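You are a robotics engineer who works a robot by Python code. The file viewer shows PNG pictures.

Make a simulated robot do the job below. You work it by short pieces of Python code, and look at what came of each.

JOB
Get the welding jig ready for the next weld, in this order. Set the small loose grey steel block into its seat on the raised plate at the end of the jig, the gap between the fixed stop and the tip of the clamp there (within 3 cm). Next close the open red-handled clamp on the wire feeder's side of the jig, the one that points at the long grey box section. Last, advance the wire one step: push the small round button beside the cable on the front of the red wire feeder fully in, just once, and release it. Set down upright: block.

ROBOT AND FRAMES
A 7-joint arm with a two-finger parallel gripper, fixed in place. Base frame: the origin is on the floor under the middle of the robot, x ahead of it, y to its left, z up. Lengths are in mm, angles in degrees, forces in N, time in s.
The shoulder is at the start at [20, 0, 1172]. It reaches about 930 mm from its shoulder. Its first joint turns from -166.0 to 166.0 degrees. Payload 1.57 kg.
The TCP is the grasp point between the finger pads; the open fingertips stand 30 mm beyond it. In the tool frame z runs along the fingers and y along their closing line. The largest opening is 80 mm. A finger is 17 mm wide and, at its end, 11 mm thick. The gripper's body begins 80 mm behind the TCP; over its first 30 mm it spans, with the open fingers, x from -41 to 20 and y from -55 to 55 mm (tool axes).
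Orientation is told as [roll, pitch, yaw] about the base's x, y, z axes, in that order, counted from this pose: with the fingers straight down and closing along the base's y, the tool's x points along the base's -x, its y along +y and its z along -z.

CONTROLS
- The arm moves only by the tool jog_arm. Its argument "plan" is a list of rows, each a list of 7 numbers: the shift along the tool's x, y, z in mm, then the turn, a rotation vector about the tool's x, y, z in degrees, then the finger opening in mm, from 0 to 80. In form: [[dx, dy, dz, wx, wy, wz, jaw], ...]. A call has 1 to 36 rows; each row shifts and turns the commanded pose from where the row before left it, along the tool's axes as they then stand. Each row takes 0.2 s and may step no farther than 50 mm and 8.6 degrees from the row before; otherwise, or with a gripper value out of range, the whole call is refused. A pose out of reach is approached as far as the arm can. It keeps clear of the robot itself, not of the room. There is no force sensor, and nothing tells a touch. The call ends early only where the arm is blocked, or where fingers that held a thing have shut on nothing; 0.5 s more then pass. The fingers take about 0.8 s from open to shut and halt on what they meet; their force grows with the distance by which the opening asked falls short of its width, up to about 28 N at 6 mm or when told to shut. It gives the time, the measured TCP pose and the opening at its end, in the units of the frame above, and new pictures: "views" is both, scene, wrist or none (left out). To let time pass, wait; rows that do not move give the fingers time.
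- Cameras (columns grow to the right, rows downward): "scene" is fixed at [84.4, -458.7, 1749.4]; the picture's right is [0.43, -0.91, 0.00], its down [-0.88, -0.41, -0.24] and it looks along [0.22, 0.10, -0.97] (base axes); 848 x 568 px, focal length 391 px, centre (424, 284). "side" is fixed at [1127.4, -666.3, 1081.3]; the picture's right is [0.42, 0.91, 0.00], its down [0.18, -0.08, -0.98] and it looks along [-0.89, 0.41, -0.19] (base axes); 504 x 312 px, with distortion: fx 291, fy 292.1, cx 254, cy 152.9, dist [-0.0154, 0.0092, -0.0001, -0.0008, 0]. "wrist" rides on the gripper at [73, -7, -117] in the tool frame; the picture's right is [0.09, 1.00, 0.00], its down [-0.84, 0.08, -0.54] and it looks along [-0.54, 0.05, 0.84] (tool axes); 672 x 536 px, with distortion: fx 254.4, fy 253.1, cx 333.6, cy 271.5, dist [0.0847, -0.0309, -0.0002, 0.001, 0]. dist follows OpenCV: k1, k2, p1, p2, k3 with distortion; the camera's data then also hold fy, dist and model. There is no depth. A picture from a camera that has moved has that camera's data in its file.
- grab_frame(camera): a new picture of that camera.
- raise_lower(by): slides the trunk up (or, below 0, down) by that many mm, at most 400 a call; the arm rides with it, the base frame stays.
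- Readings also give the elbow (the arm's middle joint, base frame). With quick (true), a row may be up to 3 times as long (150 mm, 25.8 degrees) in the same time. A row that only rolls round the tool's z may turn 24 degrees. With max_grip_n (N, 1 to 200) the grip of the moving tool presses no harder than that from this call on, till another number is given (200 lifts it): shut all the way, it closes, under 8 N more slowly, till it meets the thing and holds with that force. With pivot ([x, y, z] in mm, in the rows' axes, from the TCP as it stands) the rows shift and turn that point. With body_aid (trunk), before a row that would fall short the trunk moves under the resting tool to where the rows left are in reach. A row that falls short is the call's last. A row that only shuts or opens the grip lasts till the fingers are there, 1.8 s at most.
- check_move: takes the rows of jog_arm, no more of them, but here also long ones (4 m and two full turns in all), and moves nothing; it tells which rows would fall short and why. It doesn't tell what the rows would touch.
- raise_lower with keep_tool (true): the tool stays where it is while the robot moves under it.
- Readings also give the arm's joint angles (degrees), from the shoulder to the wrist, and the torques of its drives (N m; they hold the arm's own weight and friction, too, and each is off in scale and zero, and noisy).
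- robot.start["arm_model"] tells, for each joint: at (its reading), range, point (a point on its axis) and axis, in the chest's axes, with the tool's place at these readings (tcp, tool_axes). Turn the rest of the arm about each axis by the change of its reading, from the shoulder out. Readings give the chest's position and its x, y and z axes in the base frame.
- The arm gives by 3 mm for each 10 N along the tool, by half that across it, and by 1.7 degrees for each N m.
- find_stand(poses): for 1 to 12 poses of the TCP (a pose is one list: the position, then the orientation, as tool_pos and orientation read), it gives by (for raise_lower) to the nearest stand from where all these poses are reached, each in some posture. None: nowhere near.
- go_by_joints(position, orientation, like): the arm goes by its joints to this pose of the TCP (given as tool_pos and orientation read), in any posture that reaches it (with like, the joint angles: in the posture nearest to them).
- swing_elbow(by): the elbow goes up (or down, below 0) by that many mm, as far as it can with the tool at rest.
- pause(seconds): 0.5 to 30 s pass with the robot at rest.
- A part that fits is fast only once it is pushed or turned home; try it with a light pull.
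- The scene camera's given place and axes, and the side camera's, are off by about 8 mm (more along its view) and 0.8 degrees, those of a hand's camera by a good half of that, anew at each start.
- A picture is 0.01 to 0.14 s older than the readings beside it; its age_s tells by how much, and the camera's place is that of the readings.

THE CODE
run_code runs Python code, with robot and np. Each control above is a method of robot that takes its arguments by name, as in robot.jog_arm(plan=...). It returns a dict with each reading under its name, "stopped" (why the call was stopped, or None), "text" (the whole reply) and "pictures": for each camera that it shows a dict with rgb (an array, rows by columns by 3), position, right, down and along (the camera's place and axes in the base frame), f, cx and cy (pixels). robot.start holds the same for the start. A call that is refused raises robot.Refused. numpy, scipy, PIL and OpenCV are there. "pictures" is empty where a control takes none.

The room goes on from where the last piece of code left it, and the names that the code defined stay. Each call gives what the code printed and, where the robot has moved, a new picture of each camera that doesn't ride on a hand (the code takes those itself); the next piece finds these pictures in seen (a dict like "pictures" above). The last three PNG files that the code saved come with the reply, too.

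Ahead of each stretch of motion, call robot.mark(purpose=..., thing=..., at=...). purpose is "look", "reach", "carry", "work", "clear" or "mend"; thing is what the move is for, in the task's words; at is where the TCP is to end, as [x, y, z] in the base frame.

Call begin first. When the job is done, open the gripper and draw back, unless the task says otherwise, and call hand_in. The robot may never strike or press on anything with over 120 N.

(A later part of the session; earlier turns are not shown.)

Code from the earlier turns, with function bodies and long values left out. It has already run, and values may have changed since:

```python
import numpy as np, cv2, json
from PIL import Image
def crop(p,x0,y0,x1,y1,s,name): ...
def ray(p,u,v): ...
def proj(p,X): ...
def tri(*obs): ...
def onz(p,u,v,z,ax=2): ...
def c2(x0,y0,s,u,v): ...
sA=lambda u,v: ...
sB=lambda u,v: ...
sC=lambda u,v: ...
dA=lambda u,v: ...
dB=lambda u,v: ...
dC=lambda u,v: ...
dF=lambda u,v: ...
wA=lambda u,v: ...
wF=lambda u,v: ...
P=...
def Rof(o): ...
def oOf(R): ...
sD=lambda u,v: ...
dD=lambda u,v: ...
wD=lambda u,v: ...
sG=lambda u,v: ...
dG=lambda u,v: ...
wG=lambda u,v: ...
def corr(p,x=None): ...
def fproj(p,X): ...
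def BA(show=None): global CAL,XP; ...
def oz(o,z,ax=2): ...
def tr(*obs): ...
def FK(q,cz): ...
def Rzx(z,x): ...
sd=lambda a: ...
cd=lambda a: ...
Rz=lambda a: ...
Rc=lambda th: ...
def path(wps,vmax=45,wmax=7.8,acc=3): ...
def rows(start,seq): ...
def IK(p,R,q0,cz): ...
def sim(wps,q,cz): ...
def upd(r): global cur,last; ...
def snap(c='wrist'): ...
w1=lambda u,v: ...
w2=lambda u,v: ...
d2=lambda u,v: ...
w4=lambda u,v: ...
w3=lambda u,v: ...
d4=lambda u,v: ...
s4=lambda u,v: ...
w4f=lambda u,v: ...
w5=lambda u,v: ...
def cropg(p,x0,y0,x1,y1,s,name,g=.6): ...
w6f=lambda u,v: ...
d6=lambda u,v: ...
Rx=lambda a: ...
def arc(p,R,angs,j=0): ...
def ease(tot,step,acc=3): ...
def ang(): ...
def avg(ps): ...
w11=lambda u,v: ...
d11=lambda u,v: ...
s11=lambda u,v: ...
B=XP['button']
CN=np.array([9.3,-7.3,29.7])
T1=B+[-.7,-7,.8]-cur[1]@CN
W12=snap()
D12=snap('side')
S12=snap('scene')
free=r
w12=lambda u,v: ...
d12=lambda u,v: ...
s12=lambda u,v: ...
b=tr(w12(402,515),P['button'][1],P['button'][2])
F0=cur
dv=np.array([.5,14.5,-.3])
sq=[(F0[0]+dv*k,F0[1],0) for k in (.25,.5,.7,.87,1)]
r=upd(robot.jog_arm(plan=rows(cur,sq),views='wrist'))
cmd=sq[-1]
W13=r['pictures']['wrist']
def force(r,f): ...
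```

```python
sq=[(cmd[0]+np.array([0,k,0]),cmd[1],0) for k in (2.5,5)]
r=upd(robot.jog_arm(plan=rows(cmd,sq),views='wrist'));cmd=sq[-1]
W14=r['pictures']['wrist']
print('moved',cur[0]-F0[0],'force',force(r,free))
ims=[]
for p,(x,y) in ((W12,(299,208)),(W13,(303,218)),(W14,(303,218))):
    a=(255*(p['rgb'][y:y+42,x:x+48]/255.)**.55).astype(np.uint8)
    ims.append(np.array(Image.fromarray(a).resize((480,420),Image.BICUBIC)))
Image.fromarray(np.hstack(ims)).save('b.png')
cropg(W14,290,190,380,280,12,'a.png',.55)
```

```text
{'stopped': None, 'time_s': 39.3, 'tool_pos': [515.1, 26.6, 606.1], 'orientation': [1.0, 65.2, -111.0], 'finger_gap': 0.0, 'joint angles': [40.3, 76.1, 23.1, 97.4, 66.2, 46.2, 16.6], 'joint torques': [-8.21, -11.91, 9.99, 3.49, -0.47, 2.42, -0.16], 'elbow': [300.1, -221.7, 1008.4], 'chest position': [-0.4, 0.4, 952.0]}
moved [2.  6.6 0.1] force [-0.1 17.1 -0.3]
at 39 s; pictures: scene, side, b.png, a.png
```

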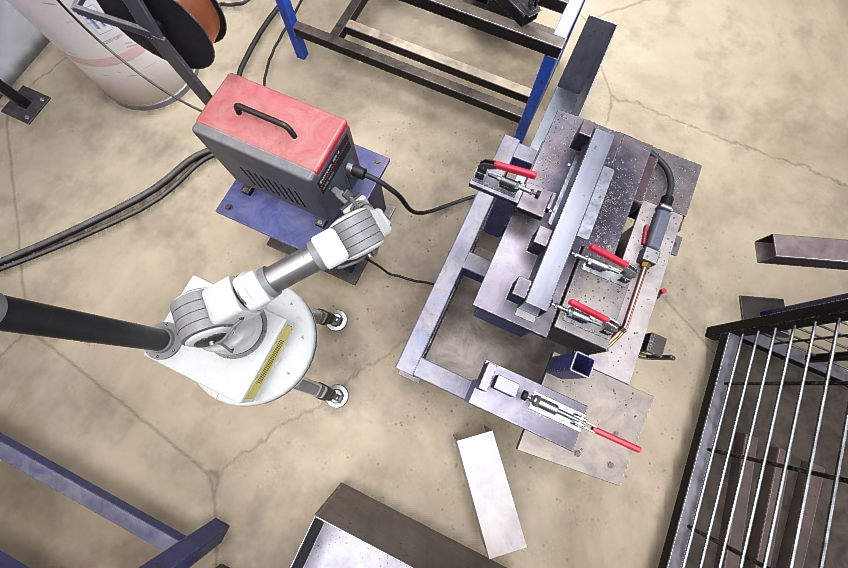

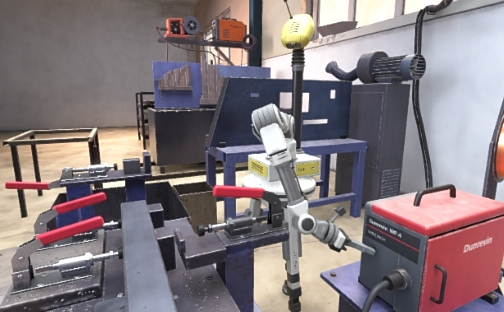

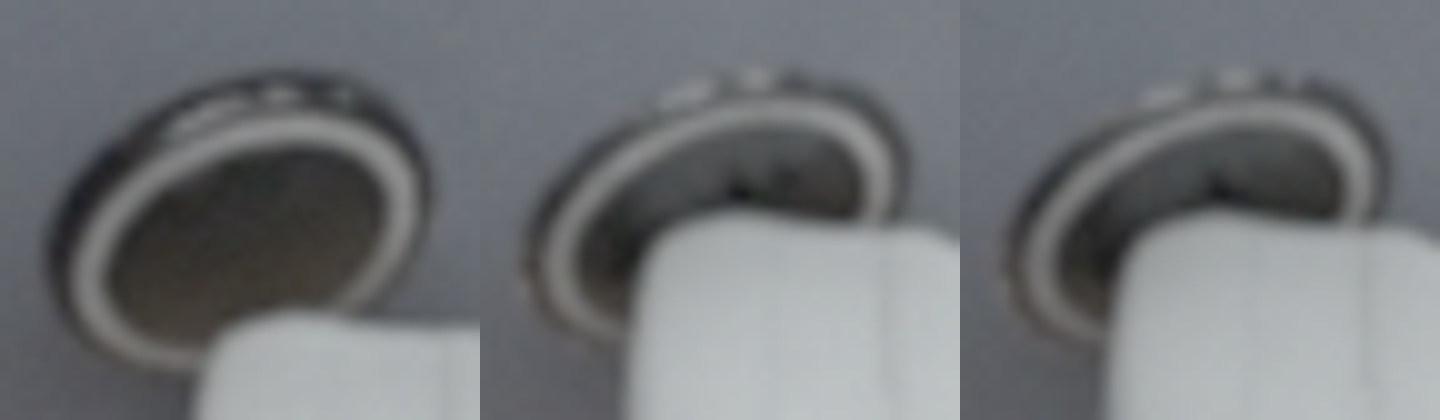

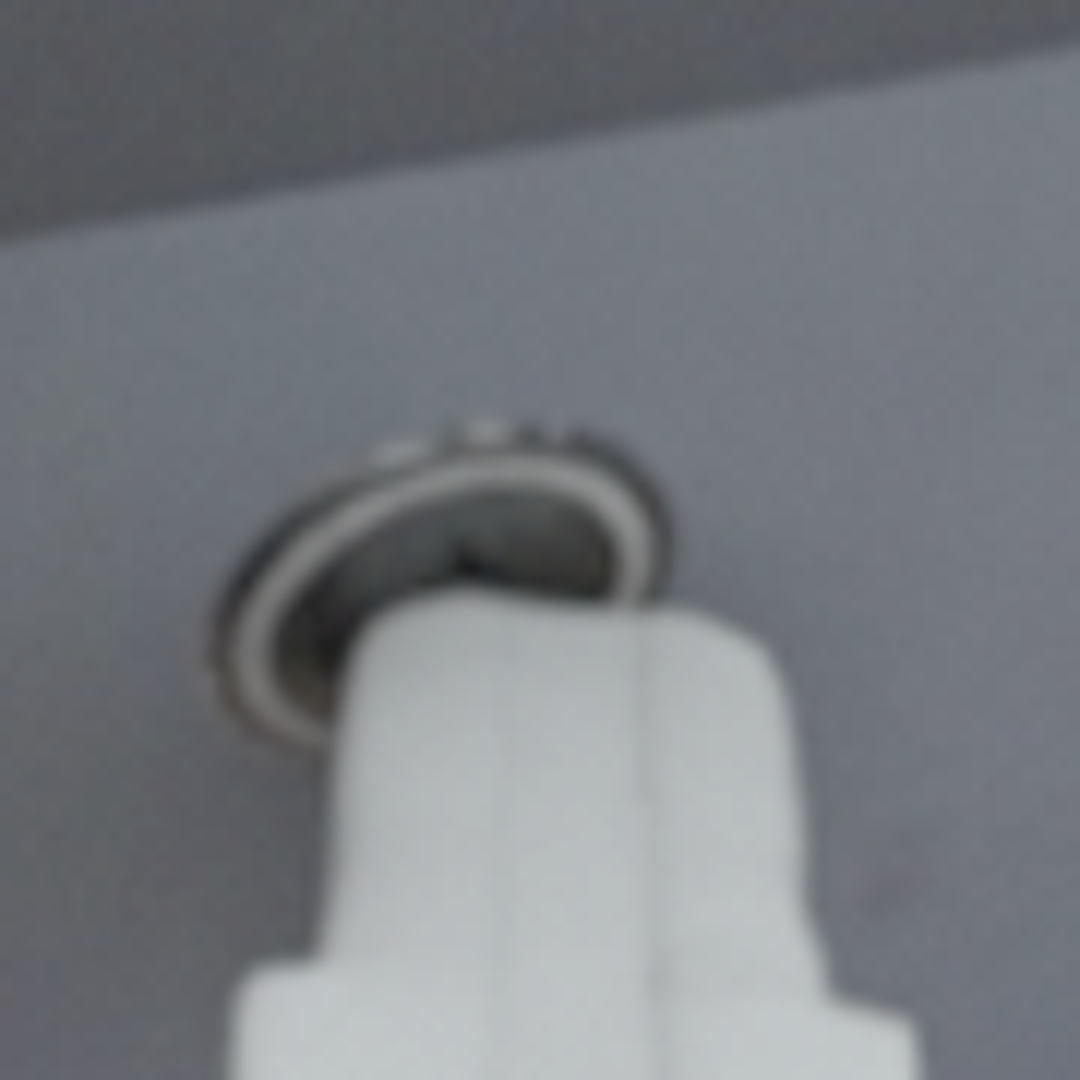

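```python
E=F0[0]+[-25,-110,55]
robot.mark(purpose='clear',thing='small round button on the wire feeder',at=E.tolist())
sq=path([cmd,(F0[0]+[-2,-25,3],cmd[1],0),(E,cmd[1],80)],vmax=40)
r=upd(robot.jog_arm(plan=rows(cmd,sq)))
W15=snap();S15=snap('scene');D15=snap('side')
cropg(W15,230,120,430,280,6,'a.png',.6)
crop(S15,440,120,700,480,3,'b.png')
# cap travel: put the pressed picture onto the unpressed one by the panel's print
def rect(p):
    c=corr(p);xs=np.arange(475,600,.2);zs=np.arange(690,580,-.2)
    X,Z=np.meshgrid(xs,zs);uv=fproj(c,np.stack([X.ravel(),np.full(X.size,60.9),Z.ravel()],1)).astype(np.float32)
    return cv2.remap(cv2.cvtColor(p['rgb'],cv2.COLOR_RGB2GRAY),uv[0].reshape(X.shape),uv[1].reshape(X.shape),cv2.INTER_CUBIC)
a,b=rect(W12),rect(W14);m=np.zeros_like(a);m[:330]=255
_,M=cv2.findTransformECC(a.astype(np.float32),b.astype(np.float32),np.eye(2,3,dtype=np.float32),cv2.MOTION_TRANSLATION,(3,200,1e-6),m,31)
_,M=cv2.findTransformECC(a.astype(np.float32),b.astype(np.float32),M,cv2.MOTION_AFFINE,(3,200,1e-6),m,5)
b=cv2.warpAffine(b,M,a.shape[::-1],flags=cv2.INTER_CUBIC+cv2.WARP_INVERSE_MAP)
Image.fromarray((255*(np.hstack([a,b])/255.)**.55).astype(np.uint8)).save('c.png')
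print('block',oz((S15,*c2(440,330,8,532,451)),884),'gap middle',(161.5,-633.5))
```

```text
{'stopped': None, 'time_s': 41.1, 'tool_pos': [489.3, -89.2, 661.9], 'orientation': [0.9, 65.5, -110.7], 'finger_gap': 79.5, 'joint angles': [47.6, 67.5, 15.7, 95.5, 56.3, 60.6, 24.6], 'joint torques': [-0.02, -16.28, 2.27, -2.95, 0.18, 1.05, -0.09], 'elbow': [259.5, -249.5, 1058.4], 'chest position': [-0.3, 0.8, 952.0]}
block [ 161.  -631.7  884. ] gap middle (161.5, -633.5)
at 41 s; pictures: scene, side, a.png, b.png, c.png
```

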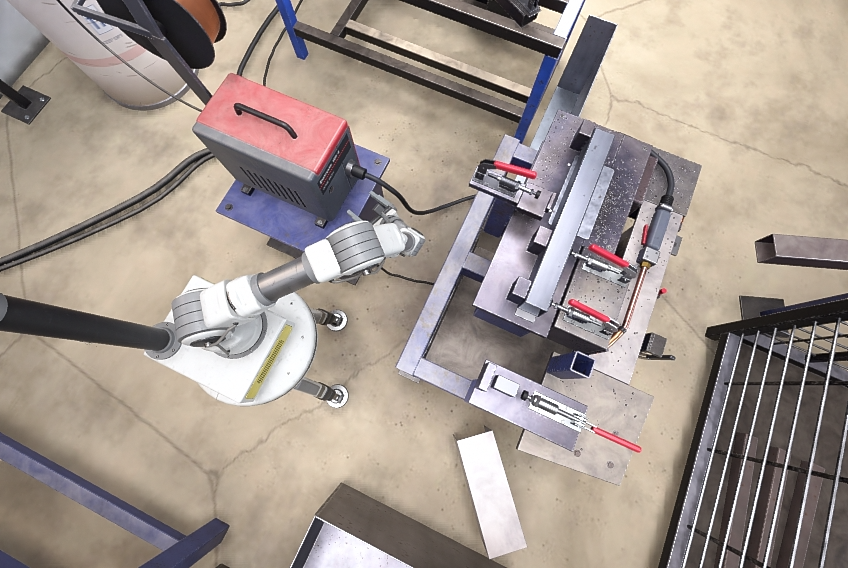

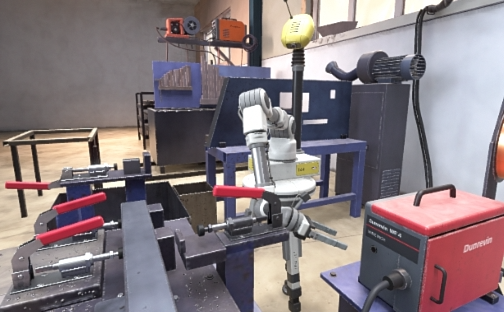

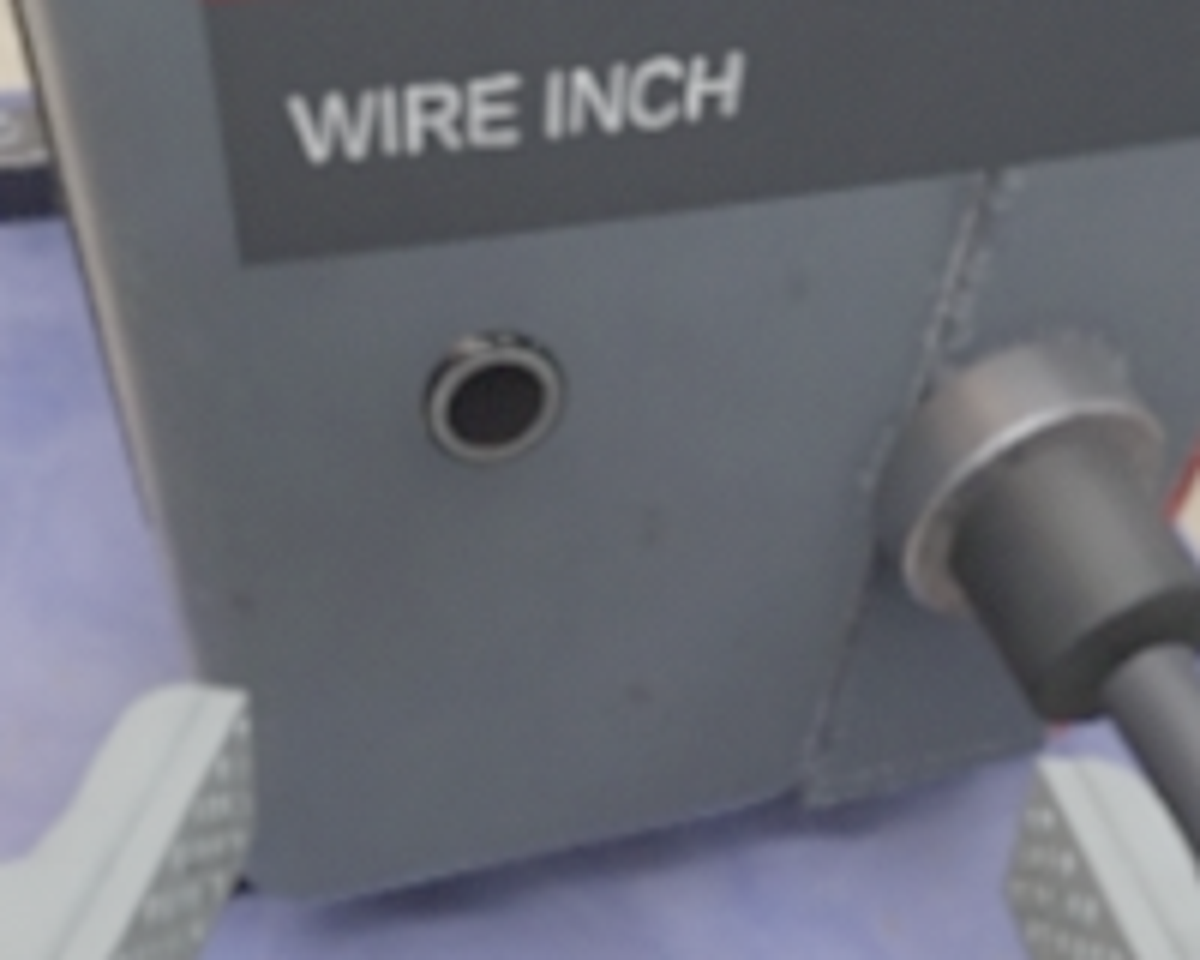

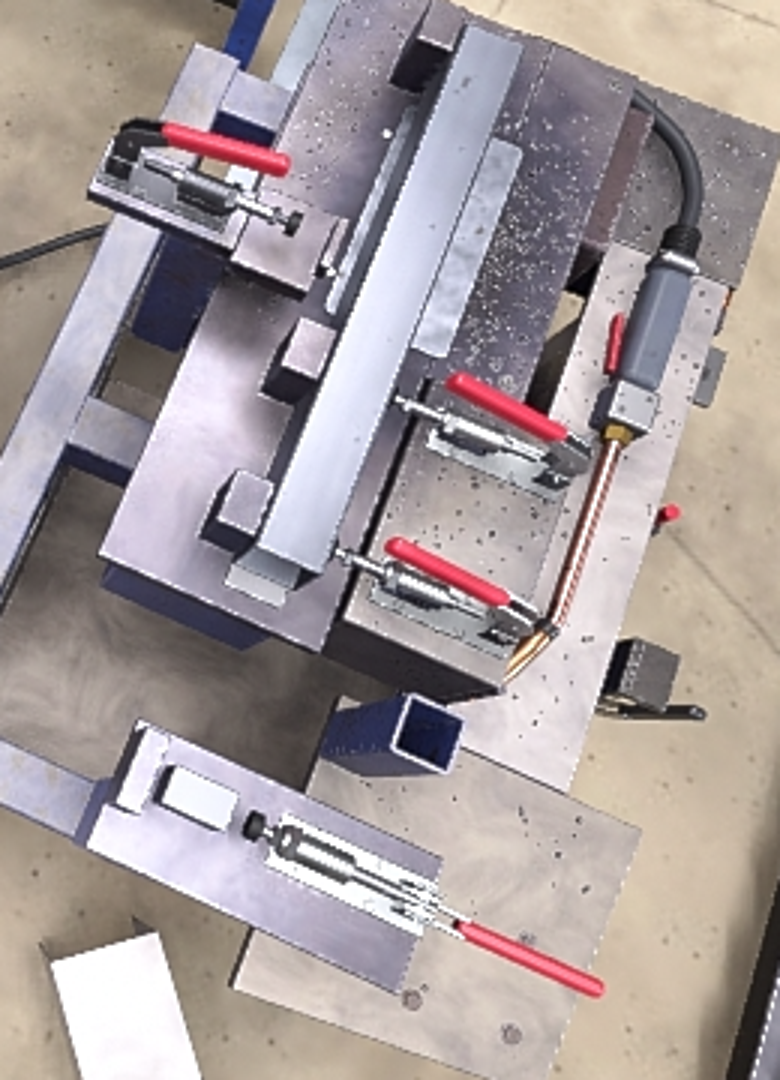

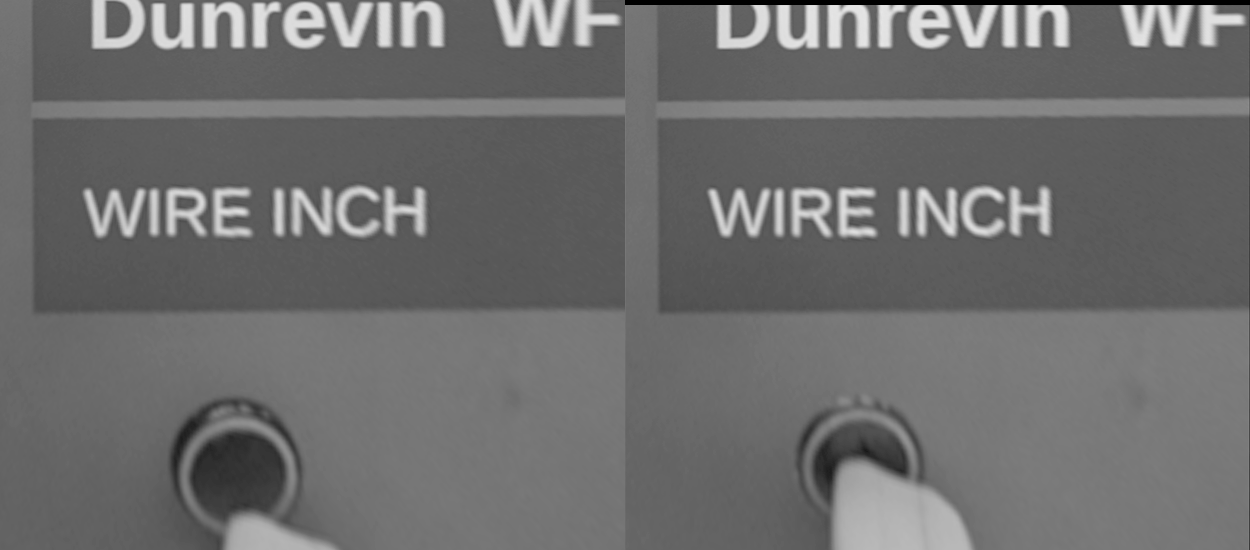

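Request:
hand_in()

```text
Handed in.
```

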